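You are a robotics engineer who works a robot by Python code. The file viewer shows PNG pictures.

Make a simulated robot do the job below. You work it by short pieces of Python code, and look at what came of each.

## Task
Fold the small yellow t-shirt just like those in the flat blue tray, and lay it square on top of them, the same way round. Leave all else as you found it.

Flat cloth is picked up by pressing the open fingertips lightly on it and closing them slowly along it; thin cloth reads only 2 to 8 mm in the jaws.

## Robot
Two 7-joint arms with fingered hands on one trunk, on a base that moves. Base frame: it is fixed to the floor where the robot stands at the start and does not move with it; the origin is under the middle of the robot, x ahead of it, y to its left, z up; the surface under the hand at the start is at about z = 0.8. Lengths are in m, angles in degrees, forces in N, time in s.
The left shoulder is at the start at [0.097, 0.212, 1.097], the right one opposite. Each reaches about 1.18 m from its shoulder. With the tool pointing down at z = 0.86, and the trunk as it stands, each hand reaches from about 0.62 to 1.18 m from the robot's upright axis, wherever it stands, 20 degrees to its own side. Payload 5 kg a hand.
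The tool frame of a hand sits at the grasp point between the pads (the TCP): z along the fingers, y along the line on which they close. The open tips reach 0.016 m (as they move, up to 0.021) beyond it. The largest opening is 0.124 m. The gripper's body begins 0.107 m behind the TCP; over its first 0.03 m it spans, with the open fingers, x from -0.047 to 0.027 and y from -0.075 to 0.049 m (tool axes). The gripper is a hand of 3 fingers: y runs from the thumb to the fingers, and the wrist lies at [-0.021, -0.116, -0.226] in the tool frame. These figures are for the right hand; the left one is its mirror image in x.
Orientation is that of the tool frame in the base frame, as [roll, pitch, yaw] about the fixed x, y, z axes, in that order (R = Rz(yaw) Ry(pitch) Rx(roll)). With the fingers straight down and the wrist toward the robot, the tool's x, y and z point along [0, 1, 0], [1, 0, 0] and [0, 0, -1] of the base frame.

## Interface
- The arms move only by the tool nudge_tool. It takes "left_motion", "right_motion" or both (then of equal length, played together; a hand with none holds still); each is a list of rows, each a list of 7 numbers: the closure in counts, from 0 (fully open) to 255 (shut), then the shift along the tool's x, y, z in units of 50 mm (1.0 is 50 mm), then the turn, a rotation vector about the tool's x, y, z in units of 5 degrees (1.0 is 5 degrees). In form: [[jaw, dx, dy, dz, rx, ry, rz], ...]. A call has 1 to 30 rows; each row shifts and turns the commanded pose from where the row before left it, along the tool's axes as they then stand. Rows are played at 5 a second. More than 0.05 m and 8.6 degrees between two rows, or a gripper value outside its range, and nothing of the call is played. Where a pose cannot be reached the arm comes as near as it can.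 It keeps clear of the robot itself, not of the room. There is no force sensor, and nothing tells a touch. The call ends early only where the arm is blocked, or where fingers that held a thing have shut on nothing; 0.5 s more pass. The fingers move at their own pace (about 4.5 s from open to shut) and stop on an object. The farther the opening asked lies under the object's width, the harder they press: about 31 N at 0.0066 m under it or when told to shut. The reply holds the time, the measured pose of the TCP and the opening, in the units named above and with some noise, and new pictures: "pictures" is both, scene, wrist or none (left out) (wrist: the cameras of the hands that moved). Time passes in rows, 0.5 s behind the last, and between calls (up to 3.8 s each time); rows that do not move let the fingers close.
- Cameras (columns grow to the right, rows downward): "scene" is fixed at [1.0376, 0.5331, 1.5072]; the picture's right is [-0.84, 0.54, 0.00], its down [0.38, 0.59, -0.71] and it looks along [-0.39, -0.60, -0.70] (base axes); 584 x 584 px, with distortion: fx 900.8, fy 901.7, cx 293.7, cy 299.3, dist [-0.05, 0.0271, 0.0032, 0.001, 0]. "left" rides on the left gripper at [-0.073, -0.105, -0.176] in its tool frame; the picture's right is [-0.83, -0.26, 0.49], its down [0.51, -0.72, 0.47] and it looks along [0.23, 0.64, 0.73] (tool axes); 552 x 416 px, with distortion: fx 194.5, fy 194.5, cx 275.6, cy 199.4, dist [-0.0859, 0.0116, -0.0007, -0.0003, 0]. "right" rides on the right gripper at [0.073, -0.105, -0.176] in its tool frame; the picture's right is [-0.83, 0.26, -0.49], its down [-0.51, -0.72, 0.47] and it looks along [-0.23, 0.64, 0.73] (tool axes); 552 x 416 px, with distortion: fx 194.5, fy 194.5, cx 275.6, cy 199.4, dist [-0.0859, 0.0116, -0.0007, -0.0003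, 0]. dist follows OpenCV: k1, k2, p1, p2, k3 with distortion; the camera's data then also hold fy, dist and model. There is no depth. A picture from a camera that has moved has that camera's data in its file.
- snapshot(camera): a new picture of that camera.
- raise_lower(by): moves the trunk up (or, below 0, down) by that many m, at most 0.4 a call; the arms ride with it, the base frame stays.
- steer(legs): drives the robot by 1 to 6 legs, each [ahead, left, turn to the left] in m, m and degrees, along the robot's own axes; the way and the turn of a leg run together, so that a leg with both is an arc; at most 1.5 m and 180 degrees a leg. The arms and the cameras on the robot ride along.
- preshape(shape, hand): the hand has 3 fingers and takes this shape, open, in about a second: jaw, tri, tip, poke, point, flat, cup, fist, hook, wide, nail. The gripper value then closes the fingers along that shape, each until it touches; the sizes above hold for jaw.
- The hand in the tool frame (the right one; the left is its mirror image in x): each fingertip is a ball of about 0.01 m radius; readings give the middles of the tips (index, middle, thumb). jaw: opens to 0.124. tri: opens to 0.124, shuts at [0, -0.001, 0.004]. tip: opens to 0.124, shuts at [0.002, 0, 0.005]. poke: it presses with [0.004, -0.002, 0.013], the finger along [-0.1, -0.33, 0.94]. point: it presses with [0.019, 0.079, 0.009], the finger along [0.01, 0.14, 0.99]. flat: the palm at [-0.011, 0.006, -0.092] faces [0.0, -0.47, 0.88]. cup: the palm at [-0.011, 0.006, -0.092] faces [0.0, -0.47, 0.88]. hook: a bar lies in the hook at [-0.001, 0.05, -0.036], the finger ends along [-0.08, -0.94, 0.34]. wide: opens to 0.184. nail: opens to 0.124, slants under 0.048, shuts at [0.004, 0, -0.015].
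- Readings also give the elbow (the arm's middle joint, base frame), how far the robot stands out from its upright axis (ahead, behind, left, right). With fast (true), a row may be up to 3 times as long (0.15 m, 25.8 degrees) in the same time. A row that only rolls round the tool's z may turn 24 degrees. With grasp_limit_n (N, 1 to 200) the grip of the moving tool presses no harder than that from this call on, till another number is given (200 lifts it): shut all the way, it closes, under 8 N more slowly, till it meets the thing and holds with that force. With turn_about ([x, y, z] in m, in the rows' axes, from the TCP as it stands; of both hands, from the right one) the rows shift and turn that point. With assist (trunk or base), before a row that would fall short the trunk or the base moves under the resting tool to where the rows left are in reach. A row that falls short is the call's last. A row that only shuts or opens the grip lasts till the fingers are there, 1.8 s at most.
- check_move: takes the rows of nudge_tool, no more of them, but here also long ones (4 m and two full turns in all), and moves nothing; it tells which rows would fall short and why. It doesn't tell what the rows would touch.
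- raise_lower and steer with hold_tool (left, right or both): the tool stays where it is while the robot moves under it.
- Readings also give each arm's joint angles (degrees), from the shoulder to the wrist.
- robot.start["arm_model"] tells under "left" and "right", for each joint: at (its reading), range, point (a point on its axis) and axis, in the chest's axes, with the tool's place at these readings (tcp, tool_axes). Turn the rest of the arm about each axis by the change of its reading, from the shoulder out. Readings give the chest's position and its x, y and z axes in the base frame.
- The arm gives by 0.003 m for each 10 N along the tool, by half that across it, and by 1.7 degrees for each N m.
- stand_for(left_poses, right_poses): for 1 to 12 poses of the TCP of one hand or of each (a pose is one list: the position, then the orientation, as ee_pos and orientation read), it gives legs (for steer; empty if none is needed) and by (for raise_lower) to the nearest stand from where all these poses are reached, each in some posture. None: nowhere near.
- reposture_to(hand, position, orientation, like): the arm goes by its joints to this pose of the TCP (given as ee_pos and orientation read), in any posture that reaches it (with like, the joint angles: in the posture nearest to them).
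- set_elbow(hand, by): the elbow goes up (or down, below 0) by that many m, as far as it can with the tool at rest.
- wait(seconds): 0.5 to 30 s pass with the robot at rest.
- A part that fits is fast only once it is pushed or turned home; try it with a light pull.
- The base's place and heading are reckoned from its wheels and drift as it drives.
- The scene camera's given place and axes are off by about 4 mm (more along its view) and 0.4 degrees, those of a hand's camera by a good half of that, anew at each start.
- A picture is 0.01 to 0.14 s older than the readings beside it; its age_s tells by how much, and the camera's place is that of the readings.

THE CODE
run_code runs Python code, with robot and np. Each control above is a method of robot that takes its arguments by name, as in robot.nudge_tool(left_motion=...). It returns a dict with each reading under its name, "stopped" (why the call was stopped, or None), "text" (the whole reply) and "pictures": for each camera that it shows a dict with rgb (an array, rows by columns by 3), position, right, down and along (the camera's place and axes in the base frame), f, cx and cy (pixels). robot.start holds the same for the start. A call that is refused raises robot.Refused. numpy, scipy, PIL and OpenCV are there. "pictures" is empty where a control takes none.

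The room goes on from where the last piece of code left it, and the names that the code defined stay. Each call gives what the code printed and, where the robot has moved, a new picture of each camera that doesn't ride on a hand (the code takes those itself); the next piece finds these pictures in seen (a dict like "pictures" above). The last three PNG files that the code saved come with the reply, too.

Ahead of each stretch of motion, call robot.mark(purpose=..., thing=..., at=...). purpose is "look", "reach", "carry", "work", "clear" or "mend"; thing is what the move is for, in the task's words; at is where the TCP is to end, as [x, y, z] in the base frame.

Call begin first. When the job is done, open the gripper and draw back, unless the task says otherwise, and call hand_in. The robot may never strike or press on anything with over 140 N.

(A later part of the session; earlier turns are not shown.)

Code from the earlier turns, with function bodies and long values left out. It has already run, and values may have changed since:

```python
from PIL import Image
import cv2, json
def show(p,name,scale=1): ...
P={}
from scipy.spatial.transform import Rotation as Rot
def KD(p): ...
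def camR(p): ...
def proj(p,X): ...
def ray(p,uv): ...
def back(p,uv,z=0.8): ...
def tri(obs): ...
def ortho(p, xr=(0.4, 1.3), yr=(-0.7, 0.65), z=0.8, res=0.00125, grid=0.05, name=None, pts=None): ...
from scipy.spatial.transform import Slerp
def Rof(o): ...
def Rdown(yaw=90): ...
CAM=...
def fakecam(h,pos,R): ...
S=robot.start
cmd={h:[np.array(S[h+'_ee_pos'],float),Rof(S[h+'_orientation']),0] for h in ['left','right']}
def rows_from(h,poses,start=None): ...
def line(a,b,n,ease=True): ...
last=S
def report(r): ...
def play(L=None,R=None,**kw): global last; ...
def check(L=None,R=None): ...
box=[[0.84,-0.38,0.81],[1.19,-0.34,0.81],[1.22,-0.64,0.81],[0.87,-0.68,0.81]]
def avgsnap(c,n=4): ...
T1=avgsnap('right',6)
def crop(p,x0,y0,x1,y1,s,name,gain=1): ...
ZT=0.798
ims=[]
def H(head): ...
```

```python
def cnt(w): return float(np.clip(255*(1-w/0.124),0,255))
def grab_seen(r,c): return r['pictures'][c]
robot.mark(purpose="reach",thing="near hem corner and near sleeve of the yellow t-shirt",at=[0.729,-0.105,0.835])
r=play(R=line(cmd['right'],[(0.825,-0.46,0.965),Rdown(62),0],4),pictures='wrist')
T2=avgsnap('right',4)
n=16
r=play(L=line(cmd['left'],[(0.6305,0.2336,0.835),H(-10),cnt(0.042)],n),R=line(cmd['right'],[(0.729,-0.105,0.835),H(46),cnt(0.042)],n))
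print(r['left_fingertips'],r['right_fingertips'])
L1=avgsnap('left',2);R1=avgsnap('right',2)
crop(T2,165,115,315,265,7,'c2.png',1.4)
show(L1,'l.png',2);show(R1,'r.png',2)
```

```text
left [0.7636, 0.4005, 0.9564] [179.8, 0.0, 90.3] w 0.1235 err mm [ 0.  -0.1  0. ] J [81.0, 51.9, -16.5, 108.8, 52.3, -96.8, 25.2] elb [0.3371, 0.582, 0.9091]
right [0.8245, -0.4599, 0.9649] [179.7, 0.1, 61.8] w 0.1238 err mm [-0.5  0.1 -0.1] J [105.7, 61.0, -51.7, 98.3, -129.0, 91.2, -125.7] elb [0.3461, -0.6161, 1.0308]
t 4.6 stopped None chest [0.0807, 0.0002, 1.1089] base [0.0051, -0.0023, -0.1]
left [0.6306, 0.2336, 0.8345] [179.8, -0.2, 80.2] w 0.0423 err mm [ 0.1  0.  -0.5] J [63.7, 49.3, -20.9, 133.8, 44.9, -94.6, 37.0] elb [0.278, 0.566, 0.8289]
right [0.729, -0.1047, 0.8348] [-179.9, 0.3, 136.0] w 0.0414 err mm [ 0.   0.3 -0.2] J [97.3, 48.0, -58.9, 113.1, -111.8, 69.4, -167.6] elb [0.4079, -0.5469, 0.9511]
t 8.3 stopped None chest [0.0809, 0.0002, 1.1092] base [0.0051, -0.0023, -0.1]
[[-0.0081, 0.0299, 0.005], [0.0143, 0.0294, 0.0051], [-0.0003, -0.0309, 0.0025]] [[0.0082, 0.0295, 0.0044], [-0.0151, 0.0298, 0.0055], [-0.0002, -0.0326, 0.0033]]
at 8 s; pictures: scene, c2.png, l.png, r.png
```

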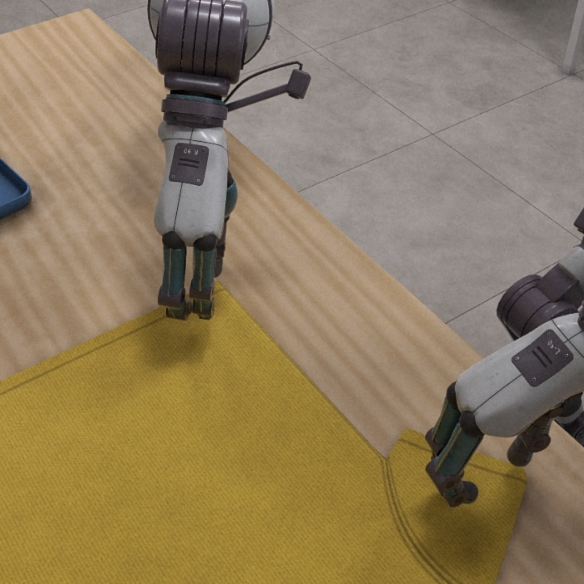

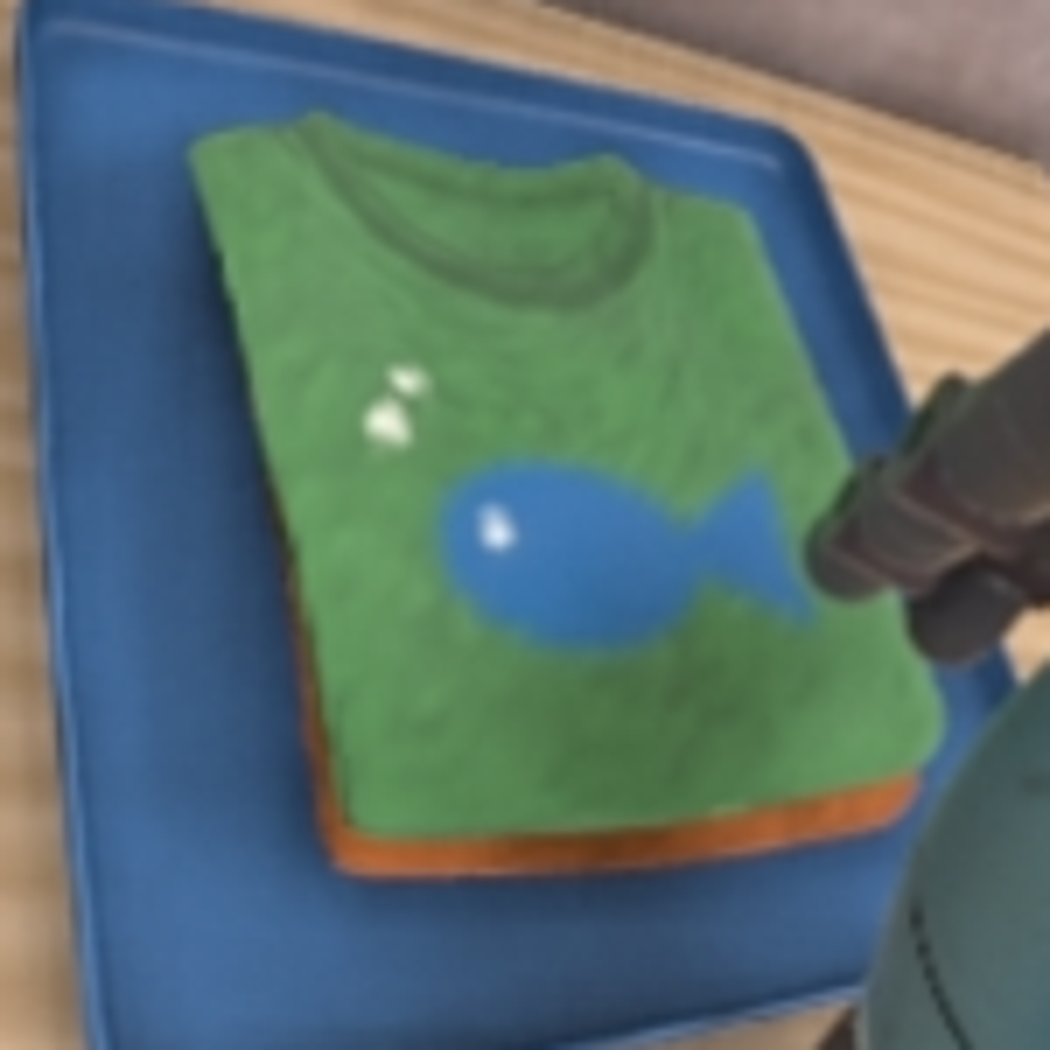

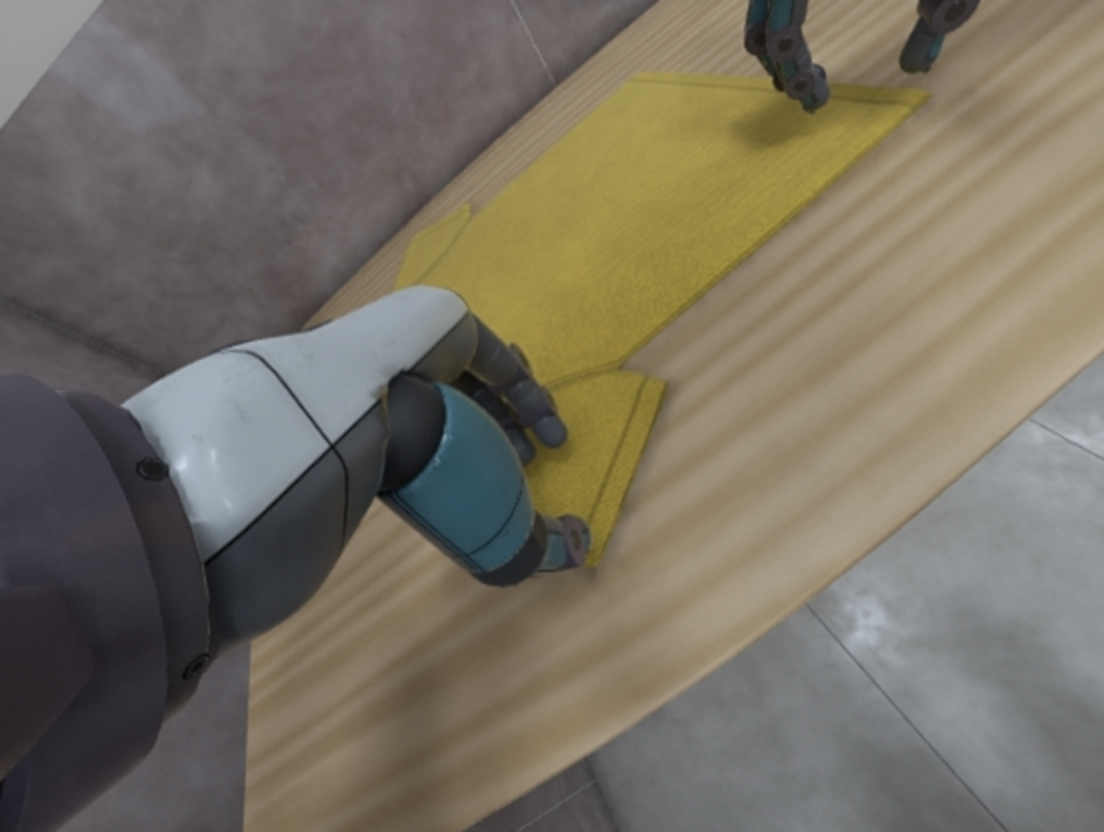

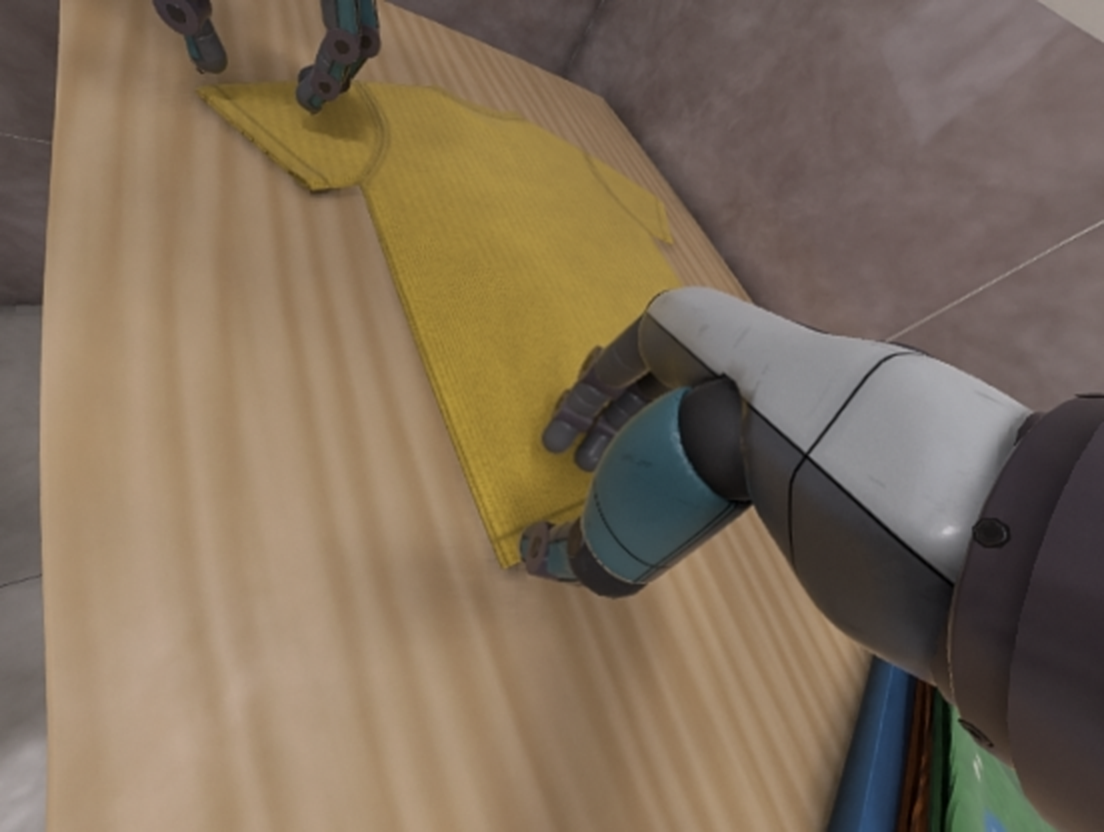

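```python
S1=avgsnap('scene',3)
def c1(u,v): return (85+(u+.5)/5-.5,115+(v+.5)/5-.5)
def c2(u,v): return (165+(u+.5)/7-.5,115+(v+.5)/7-.5)
for nm,a,b in [('eye',(442,510),(496,528)),('bub1',(377,388),(408,380)),('bub2',(349,429),(388,424)),('neckL',(332,157),(318,112)),('neckR',(606,174),(612,154)),('shL',(205,205),(189,150)),('shR',(712,212),(750,212)),('tailtop',(699,435),(765,468)),('tailbot',(728,568),(815,628)),('gNL',(280,780),(350,830)),('oNL',(290,800),(340,870)),('oNR',(825,700),(915,805))]:
    print(nm,tri([(T1,c1(*a)),(T2,c2(*b))]))
def h2(u,v): return (u/2-.25,v/2-.25)
print('hemN',tri([(R1,h2(505,569)),(L1,h2(931,93)),(P['scene'],(220,281))]))
print('cuffup',tri([(R1,h2(196,90)),(L1,h2(597,567)),(P['left'],(512,351.5))]))
print('cufflo',tri([(R1,h2(312,190)),(L1,h2(667,381)),(P['left'],(543.3,255.8))]))
print('pit',tri([(R1,h2(362,187)),(L1,h2(621,367)),(P['left'],(501.2,237.3))]))
print(back(R1,h2(505,569),0.8),back(L1,h2(597,567),0.8))
crop(S1,410,380,560,530,7,'c1.png',1.3)
crop(R1,70,0,210,100,8,'c2.png',1.3)
crop(L1,360,0,500,100,8,'c3.png',1.3)
```

```text
eye (array([ 0.9635, -0.4658,  0.8414]), [array([0.1, 0.1]), array([-0.1, -0.1])])
bub1 (array([ 1.0087, -0.443 ,  0.8413]), [array([0.1, 0.2]), array([-0.1, -0.2])])
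bub2 (array([ 0.9898, -0.4357,  0.8449]), [array([0.2, 0.3]), array([-0.1, -0.3])])
neckL (array([ 1.1148, -0.4188,  0.8346]), [array([0.3, 0.5]), array([-0.2, -0.5])])
neckR (array([ 1.1426, -0.5277,  0.8258]), [array([-0.1, -0.2]), array([0.1, 0.2])])
shL (array([ 1.0787, -0.3812,  0.8398]), [array([0.2, 0.3]), array([-0.1, -0.3])])
shR (array([ 1.1154, -0.5719,  0.842 ]), [array([0.2, 0.4]), array([-0.1, -0.3])])
tailtop (array([ 0.9999, -0.5577,  0.8414]), [array([-0., -0.]), array([0., 0.])])
tailbot (array([ 0.9436, -0.5647,  0.8414]), [array([0.1, 0.1]), array([-0.1, -0.1])])
gNL (array([ 0.8778, -0.4251,  0.8382]), [array([0.3, 0.5]), array([-0.2, -0.4])])
oNL (array([ 0.8748, -0.4272,  0.8195]), [array([0.4, 0.7]), array([-0.3, -0.6])])
oNR (array([ 0.8975, -0.6079,  0.8168]), [array([0., 0.]), array([-0., -0.])])
hemN (array([ 0.7034, -0.1371,  0.799 ]), [array([ 2.4, -1.6]), array([1.5, 1.5]), array([ 0.2, -0.8])])
cuffup (array([0.587 , 0.2411, 0.8037]), [array([1.4, 0.6]), array([-0. , -0.6]), array([1.7, 2.6])])
cufflo (array([0.653 , 0.1455, 0.8036]), [array([ 1.5, -0.1]), array([0.6, 0.5]), array([1., 1.])])
pit (array([0.6895, 0.1608, 0.8002]), [array([0.5, 0.2]), array([-0.3, -0. ]), array([0.6, 0.6])])
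[[ 0.6995 -0.1376  0.8   ]] [[0.5877 0.2425 0.8   ]]
at 8 s; pictures: c1.png, c2.png, c3.png
```

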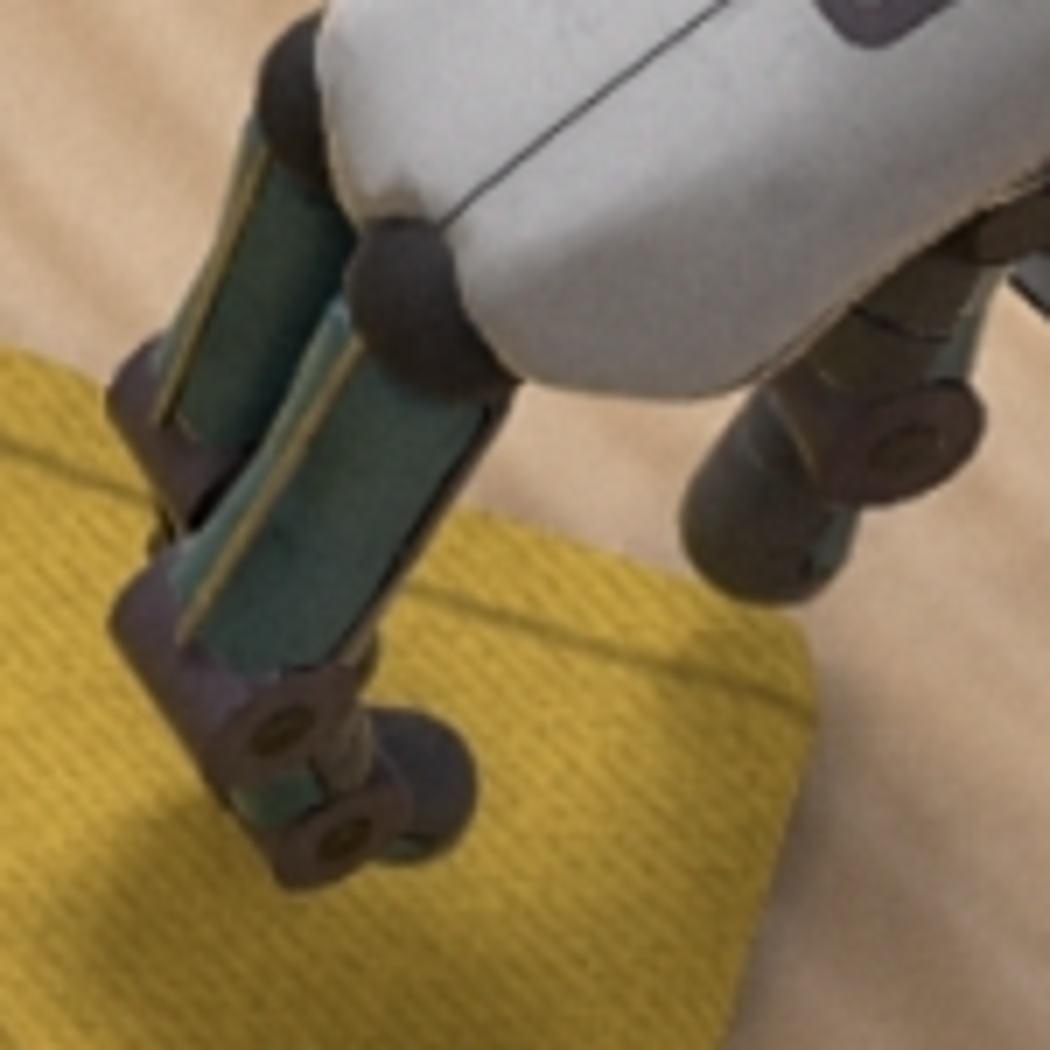

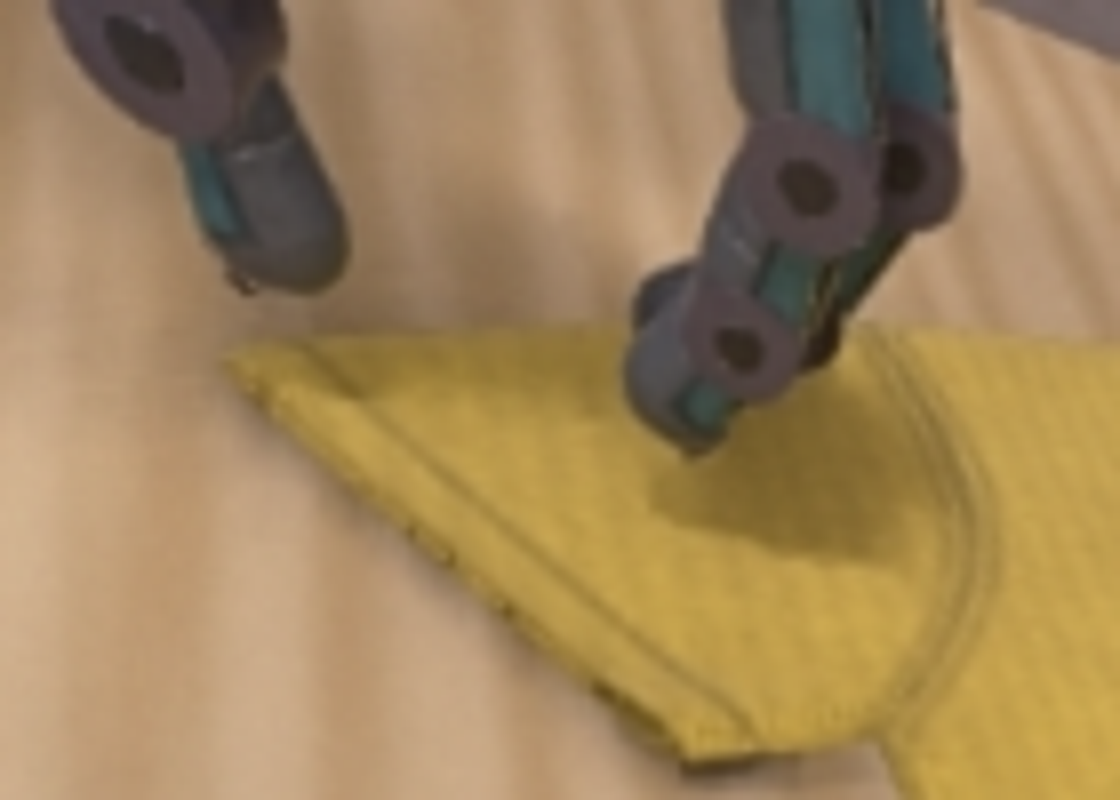

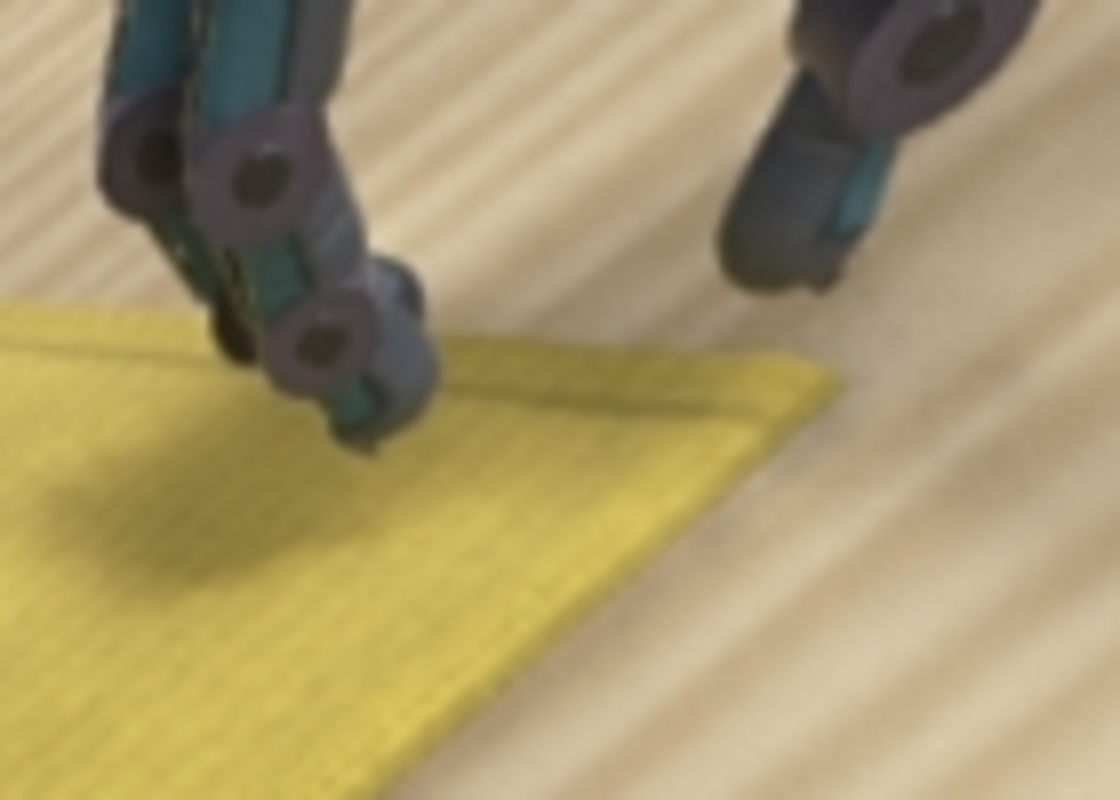

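```python
a=ortho(T1,xr=(0.8,1.2),yr=(-0.68,-0.32),z=0.836,res=0.0006,grid=0.05)
b=ortho(T2,xr=(0.8,1.2),yr=(-0.68,-0.32),z=0.836,res=0.0006,grid=0.05)
Image.fromarray(np.hstack([a,b])).save('c1.png')
crop(R1,400,316,520,416,8,'c2.png',1.8)
def greenmask(im):
    h=cv2.cvtColor(im,cv2.COLOR_RGB2HSV); return ((h[...,0]>40)&(h[...,0]<85)&(h[...,1]>50)).astype(np.uint8)
for T in (T1,T2):
    im=ortho(T,xr=(0.8,1.2),yr=(-0.68,-0.32),z=0.836,res=0.0005,grid=0)
    cs,_=cv2.findContours(greenmask(im),cv2.RETR_EXTERNAL,cv2.CHAIN_APPROX_NONE); c=max(cs,key=cv2.contourArea)[:,0]
    pts=np.c_[1.2-c[:,1]*0.0005,-0.32-c[:,0]*0.0005]
    print(cv2.minAreaRect((pts*1000).astype(np.float32)), cv2.contourArea(c)*0.25e-6)
    if T is T1: GREEN=pts
```

```text
((1004.6538696289062, -496.0191955566406), (243.4781951904297, 197.78314208984375), 11.309932708740234) 0.044324999999999996
((1004.6082763671875, -500.96502685546875), (242.2620849609375, 200.0609130859375), 12.232538223266602) 0.043077625
at 8 s; pictures: c1.png, c2.png
```

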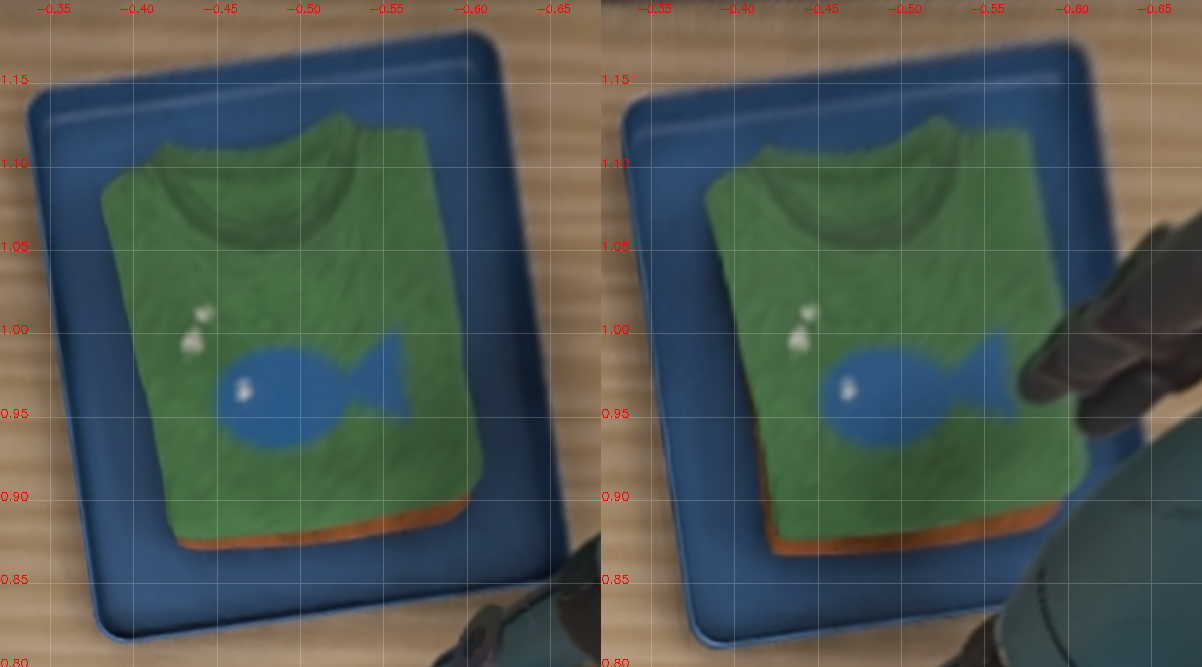

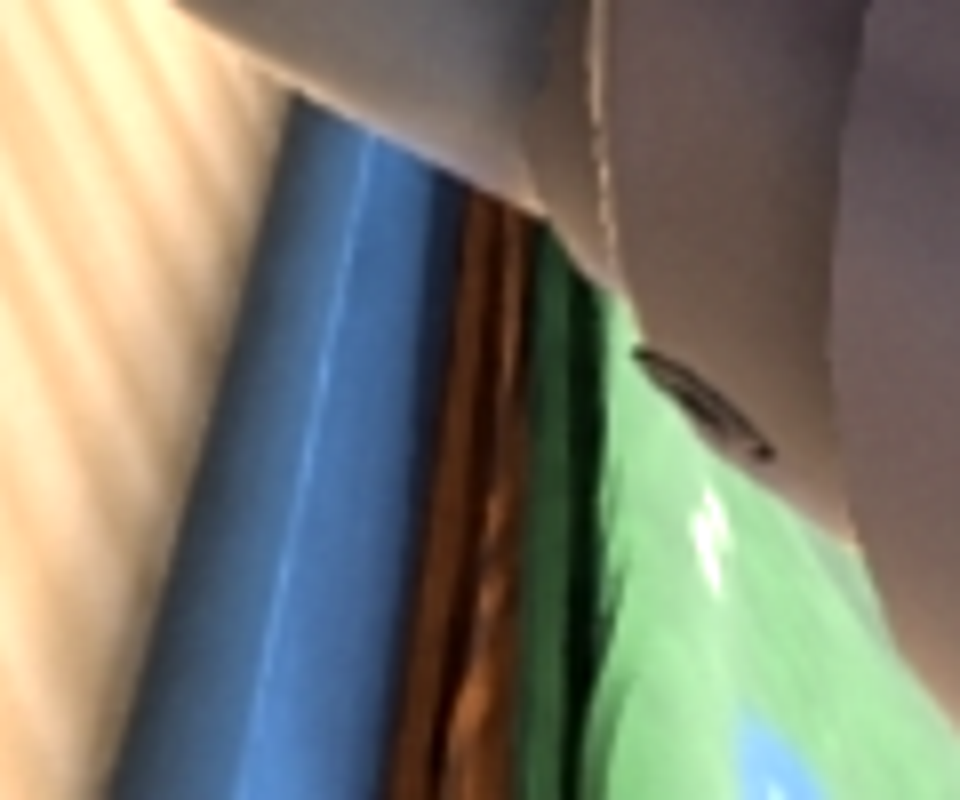

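```python
def HT(head,tx=0,ty=0): return H(head)*Rot.from_rotvec([tx,ty,0],degrees=True)
def tips(r,h):
    return np.array(r[h+'_ee_pos'])+Rof(r[h+'_orientation']).apply(np.array(r[h+'_fingertips']))
def tipinfo(r):
    for h in ['left','right']: print('  ',h,'tool',r[h+'_fingertips'],'z',tips(r,h)[:,2])
robot.mark(purpose="reach",thing="near hem corner and near sleeve of the yellow t-shirt",at=[0.729,-0.106,0.813])
j=cnt(0.042)
r=play(L=line(cmd['left'],[(0.6305,0.2345,0.815),HT(-10,-2),j],4),R=line(cmd['right'],[(0.729,-0.106,0.815),HT(46,-2),j],4)); tipinfo(r)
```

```text
left [0.6293, 0.2345, 0.8175] [178.3, 0.0, 80.1] w 0.0417 err mm [-1.2  0.   2.5] J [60.3, 49.9, -20.5, 134.2, 42.6, -91.0, 36.8] elb [0.26, 0.57, 0.823]
right [0.7285, -0.1061, 0.8176] [178.1, 0.0, 136.0] w 0.0414 err mm [-0.5 -0.1  2.6] J [94.9, 49.0, -58.7, 113.4, -113.2, 65.8, -168.1] elb [0.396, -0.5521, 0.9411]
t 9.5 stopped None chest [0.0795, -0.0002, 1.1093] base [0.005, -0.0023, -0.1]
   left tool [[-0.0081, 0.0299, 0.005], [0.0143, 0.0294, 0.0051], [-0.0003, -0.0309, 0.0025]] z [0.8134 0.8133 0.8141]
   right tool [[0.0082, 0.0295, 0.0044], [-0.0151, 0.0298, 0.0055], [-0.0009, -0.0311, 0.0023]] z [0.8142 0.8131 0.8143]
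at 10 s; pictures: scene
```

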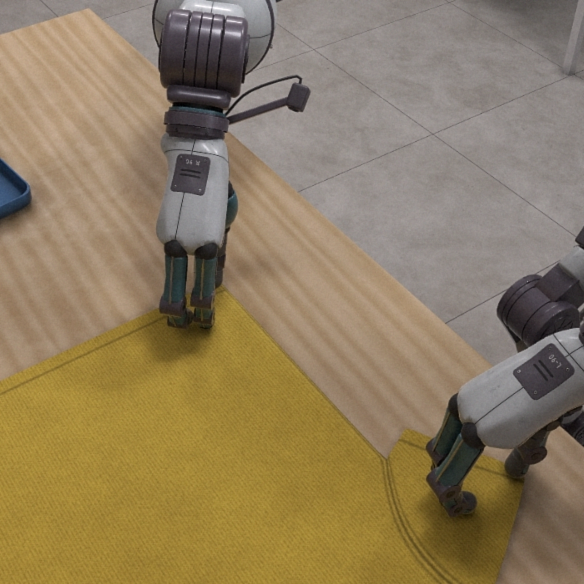

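```python
def look3(tag=''):
    global L1,R1,S1
    L1=avgsnap('left',2);R1=avgsnap('right',2);S1=avgsnap('scene',2)
    show(L1,'l.png',2);show(R1,'r.png',2)
look3()
a=Image.fromarray(R1['rgb'].astype(np.uint8)).crop((70,0,210,100)).resize((700,500),Image.BICUBIC)
b=Image.fromarray(L1['rgb'].astype(np.uint8)).crop((360,0,500,100)).resize((700,500),Image.BICUBIC)
Image.fromarray(np.hstack([a,b])).save('c1.png')
```

```text
at 10 s; pictures: l.png, r.png, c1.png
```

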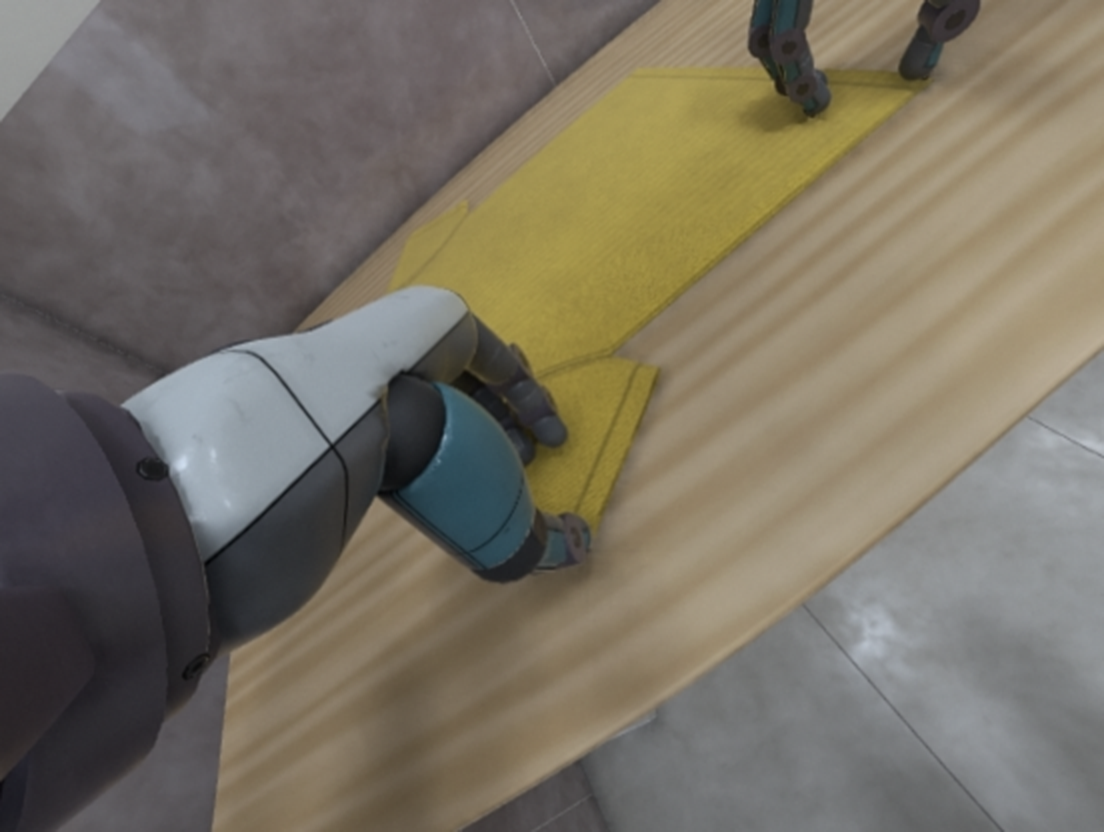

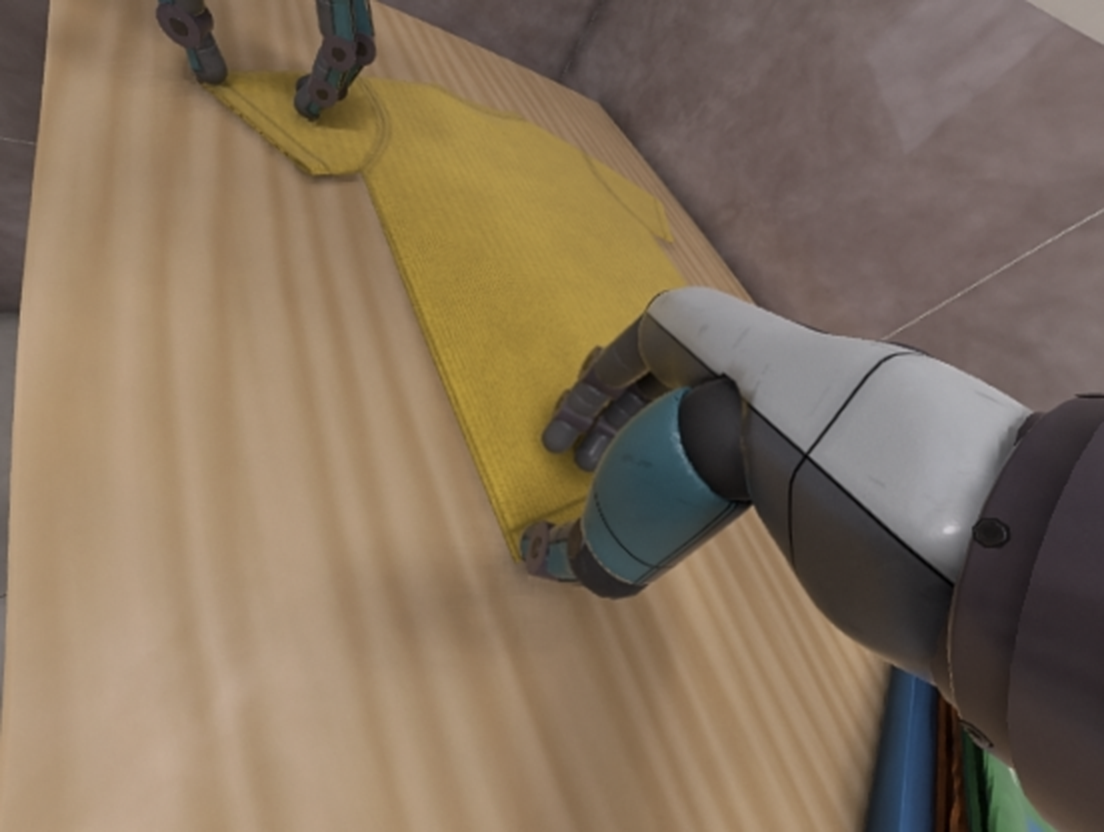

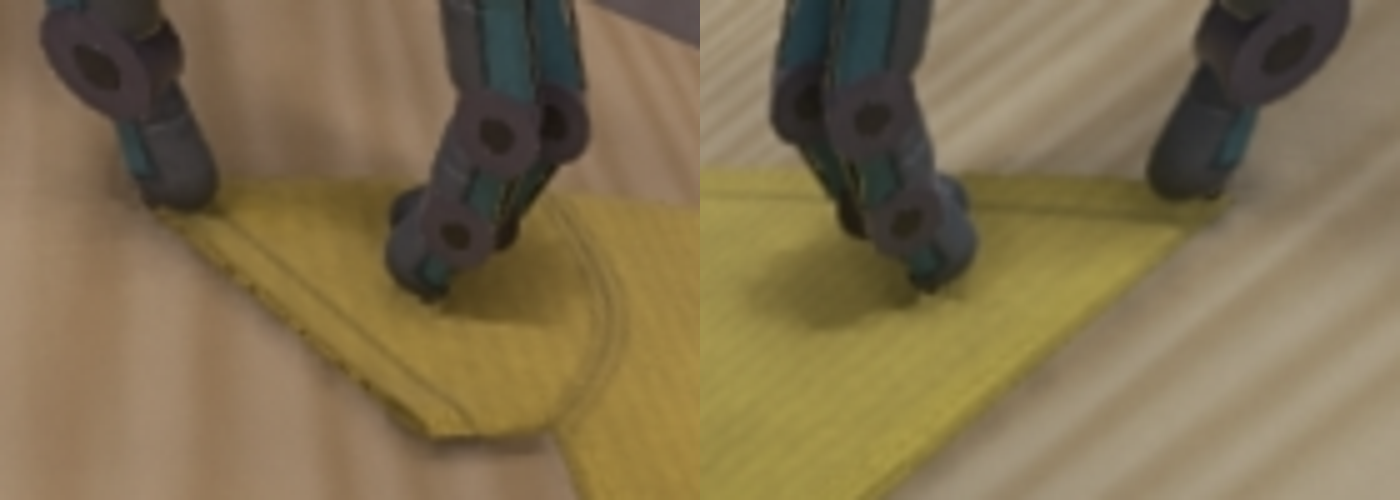

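```python
def closing(h,w0,shift,n=10,hold=2,dz=0.0):
    p,R,_=cmd[h]; y=R.apply([0,1,0]); y[2]=0; y/=np.linalg.norm(y); out=[]
    for i in range(1,n+1):
        t=i/n; out.append([p+y*shift*t+np.array([0,0,dz*t]),R,cnt(w0*(1-t))])
    return out+[out[-1]]*hold
robot.mark(purpose="reach",thing="pinch the near hem corner and near sleeve of the yellow t-shirt",at=[0.741,-0.094,0.816])
r=play(L=closing('left',0.042,0.017,dz=0.001),R=closing('right',0.042,0.017,dz=0.001)); tipinfo(r)
def zoom2(bl=(360,0,500,100),br=(70,0,210,100),s=5):
    a=Image.fromarray(R1['rgb'].astype(np.uint8)).crop(br);a=a.resize((a.width*s,a.height*s),Image.BICUBIC)
    b=Image.fromarray(L1['rgb'].astype(np.uint8)).crop(bl);b=b.resize((b.width*s,b.height*s),Image.BICUBIC)
    Image.fromarray(np.hstack([a,b])).save('c1.png')
look3();zoom2()
```

```text
left [0.6465, 0.2312, 0.817] [178.1, 0.1, 80.1] w 0.005 err mm [-0.7 -0.3  1. ] J [62.1, 48.5, -21.6, 132.0, 41.9, -90.9, 35.9] elb [0.2728, 0.5609, 0.8198]
right [0.7399, -0.0931, 0.8159] [177.9, -0.2, 136.0] w 0.0025 err mm [-0.9  0.7 -0.1] J [95.4, 46.9, -59.1, 111.7, -113.8, 65.9, -168.1] elb [0.4079, -0.5399, 0.938]
t 12.5 stopped None chest [0.08, -0.0002, 1.1091] base [0.005, -0.0023, -0.1]
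   left tool [[-0.0081, 0.0134, 0.0049], [0.0166, 0.0069, 0.0031], [0.0006, -0.0038, 0.0009]] z [0.8126 0.8141 0.816 ]
   right tool [[0.0033, 0.0072, 0.0038], [-0.016, 0.008, 0.0031], [-0.0023, -0.0035, -0.0003]] z [0.8124 0.813  0.8161]
at 14 s; pictures: scene, l.png, r.png, c1.png
```

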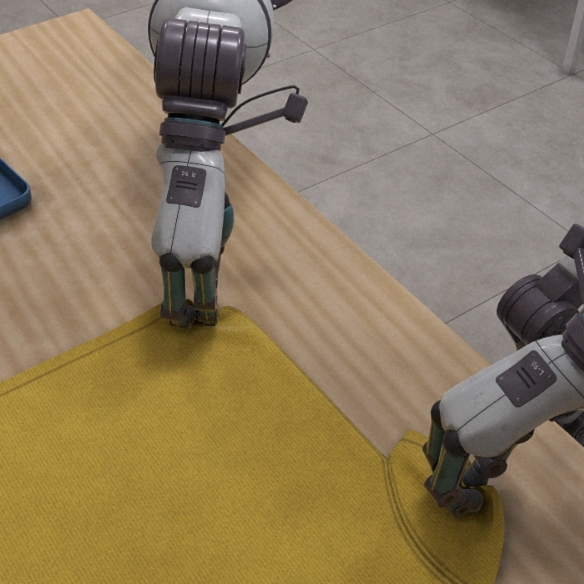

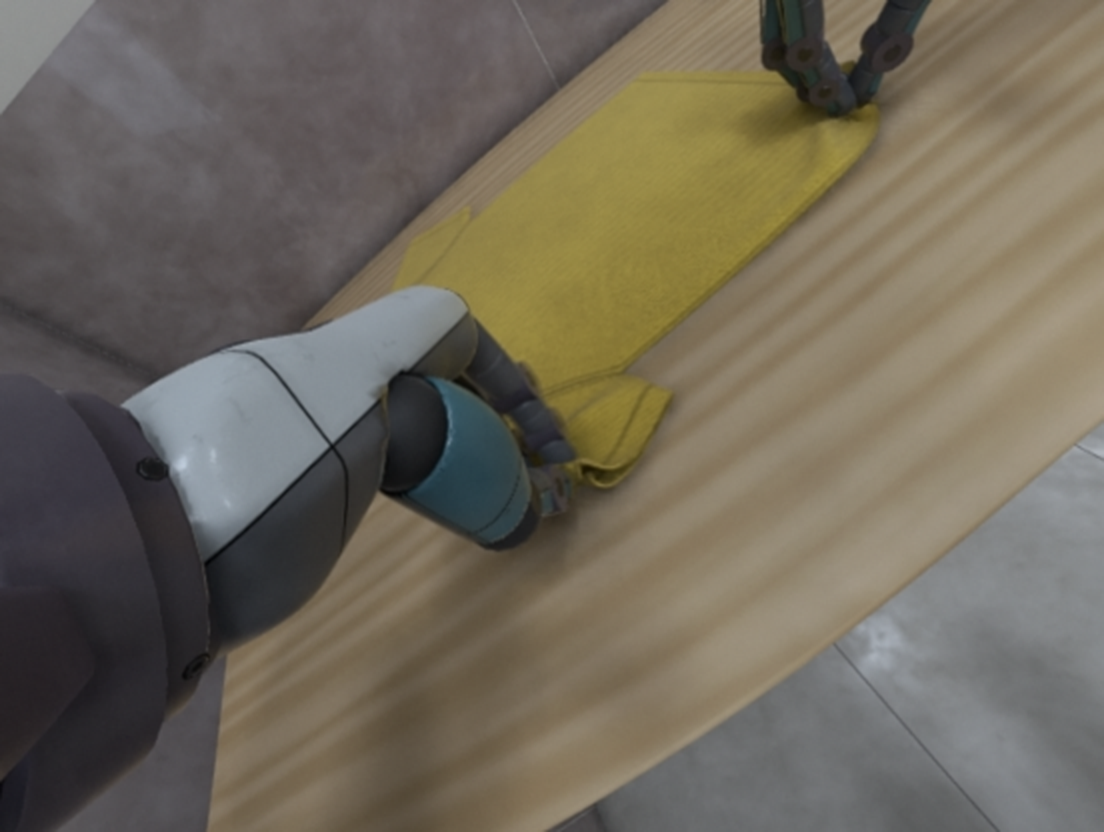

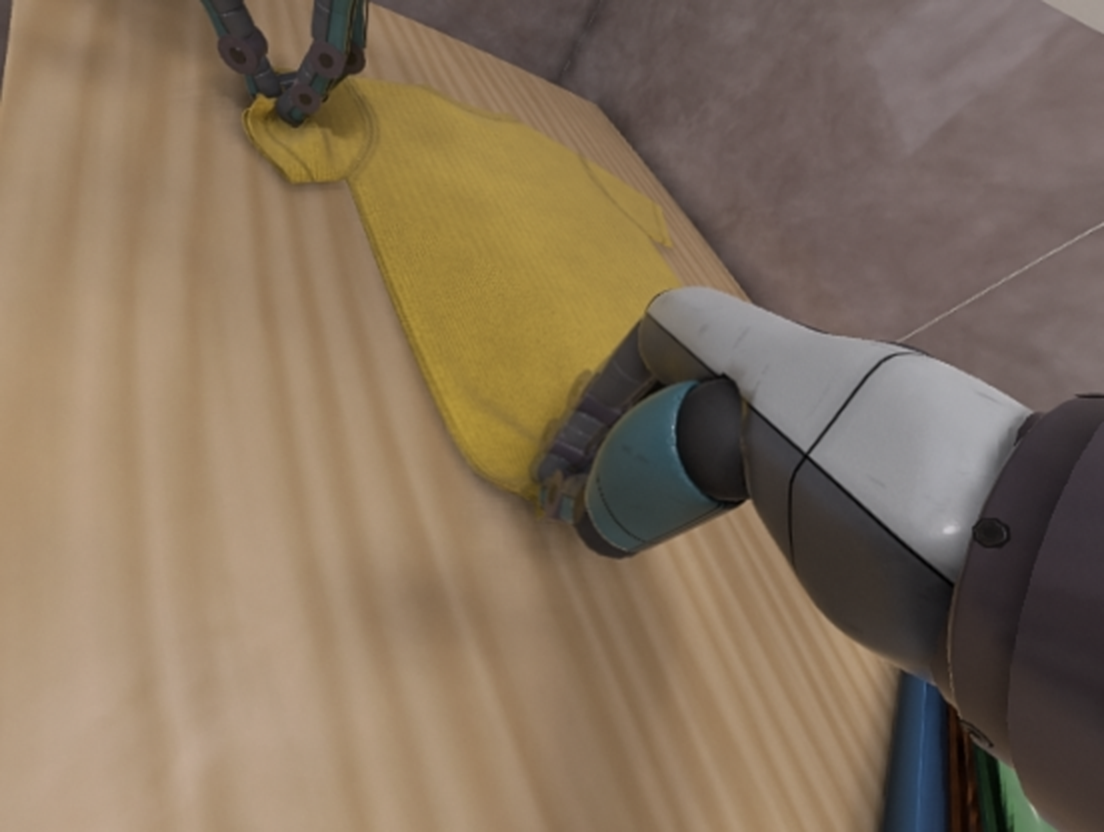

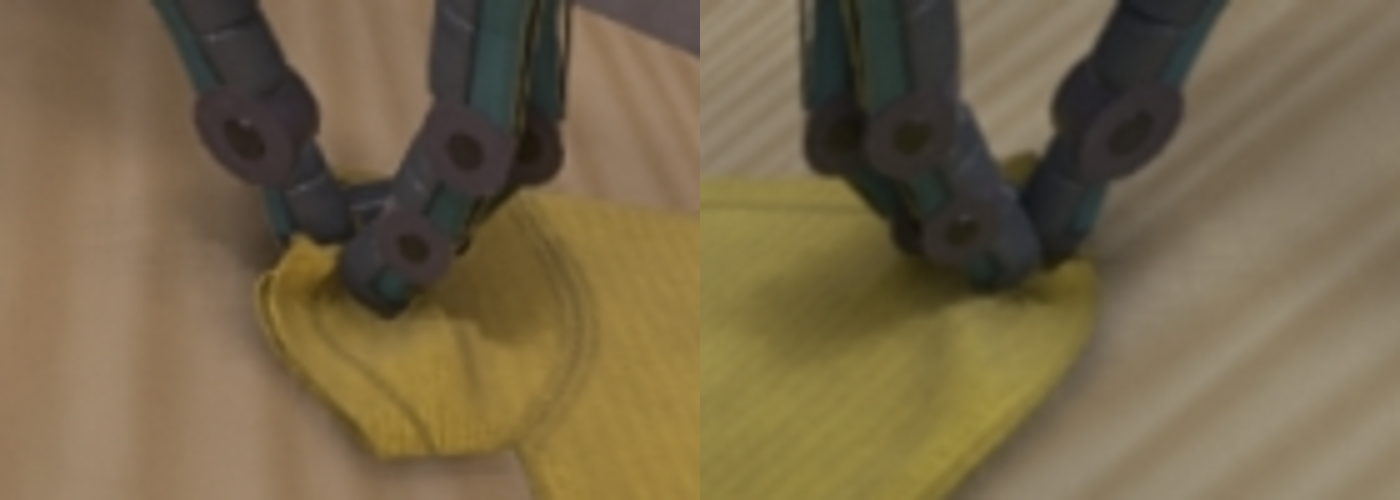

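```python
def arc(a,b,h,n,t0=0,t1=1,j=255):
    sl=Slerp([0,1],Rot.concatenate([a[1],b[1]]));out=[]
    for i in range(1,n+1):
        t=t0+(t1-t0)*i/n
        s=0.5*t+0.5*(0.5-0.5*np.cos(np.pi*t))
        p=np.array(a[0])*(1-s)+np.array(b[0])*s; p[2]+=h*np.sin(np.pi*t)
        out.append([p,sl(min(s,1)),j])
    return out
aL=list(cmd['left']);aR=list(cmd['right'])
bL=[np.array([0.888,0.238,0.832]),HT(13,0),255]; bR=[np.array([0.818,-0.092,0.832]),HT(-44,0),255]
robot.mark(purpose="work",thing="fold the near side of the yellow t-shirt in",at=[0.888,0.238,0.832])
r=play(L=arc(aL,bL,0.09,9,0,0.45),R=arc(aR,bR,0.032,9,0,0.45))
look3()
```

```text
left [0.7516, 0.2343, 0.9113] [178.7, -0.2, 89.9] w 0.0 err mm [-0.6 -0.1 -0.6] J [81.7, 39.9, -26.5, 117.8, 40.0, -102.3, 37.8] elb [0.3909, 0.506, 0.8589]
right [0.7738, -0.0923, 0.8547] [178.8, -0.6, 96.8] w 0.0003 err mm [-0.7  0.7  0.1] J [99.2, 40.3, -59.5, 113.3, -135.6, 86.6, -125.8] elb [0.4488, -0.4981, 0.9421]
t 17.0 stopped None chest [0.0802, 0.0, 1.1091] base [0.005, -0.0023, -0.1]
at 19 s; pictures: scene, l.png, r.png
```

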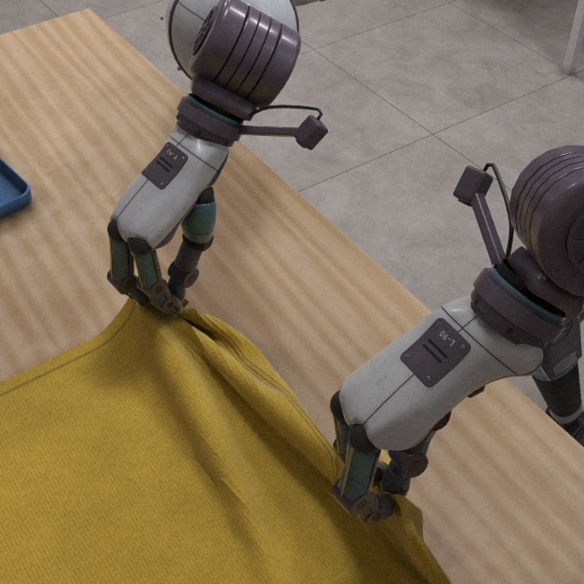

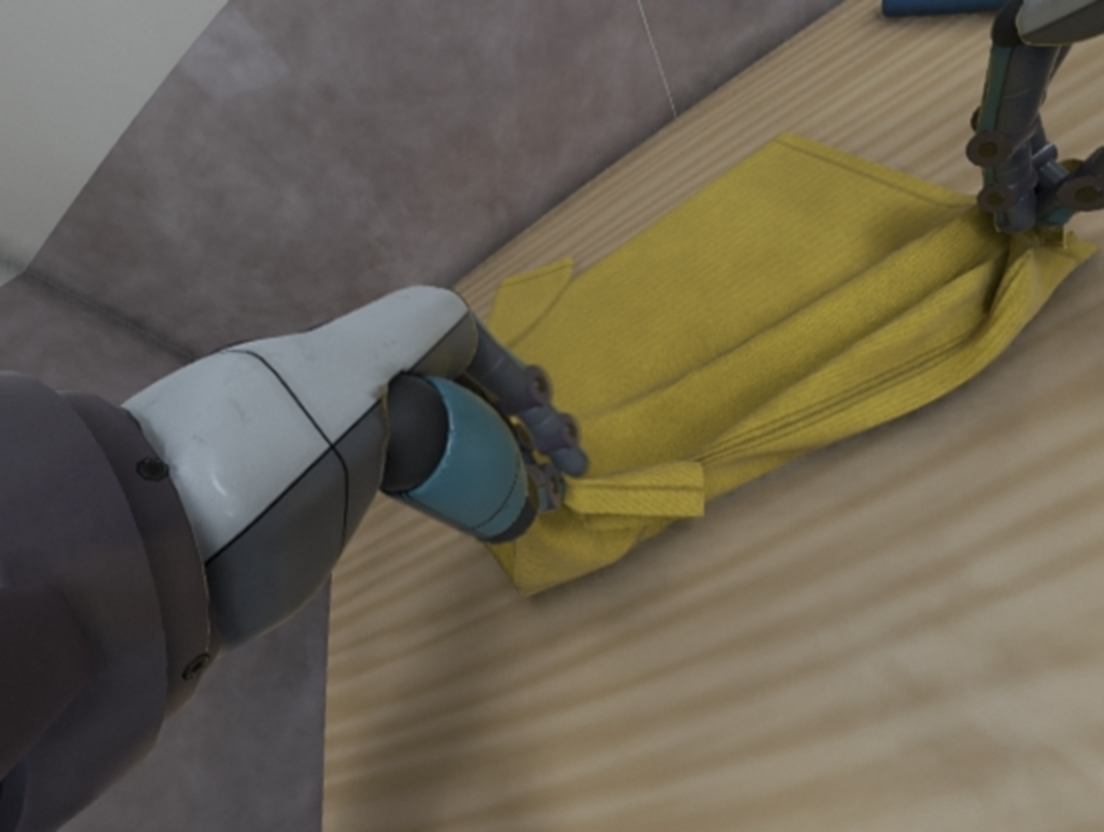

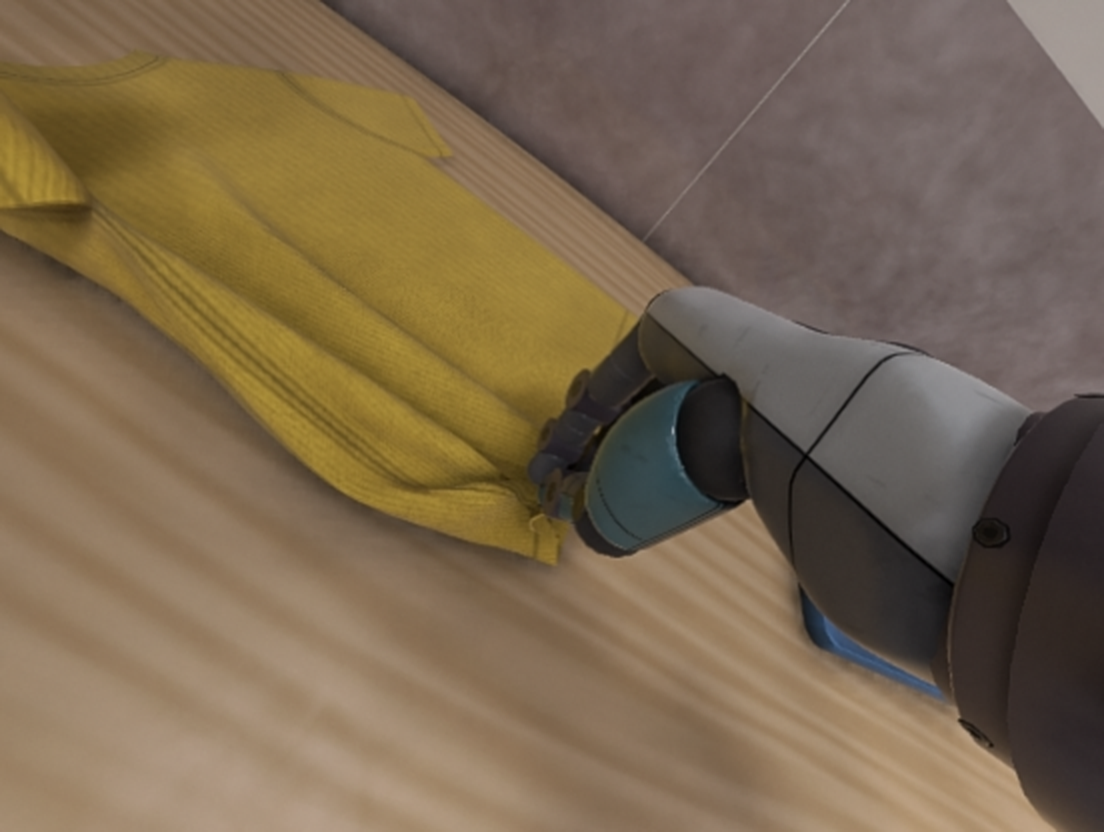

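```python
crop(S1,80,250,300,450,5,'c1.png',1.3)
crop(L1,220,70,552,320,4,'c2.png',1.3)
crop(R1,150,190,330,310,6,'c3.png',1.3)
print(last['left_fingertips'],last['right_fingertips'])
```

```text
[[-0.0077, 0.0094, 0.0054], [0.0152, 0.0121, 0.0047], [0.0048, -0.0019, 0.0001]] [[0.0096, 0.0059, 0.0043], [-0.0151, 0.0079, 0.0034], [0.0003, -0.0029, 0.0015]]
at 19 s; pictures: c1.png, c2.png, c3.png
```

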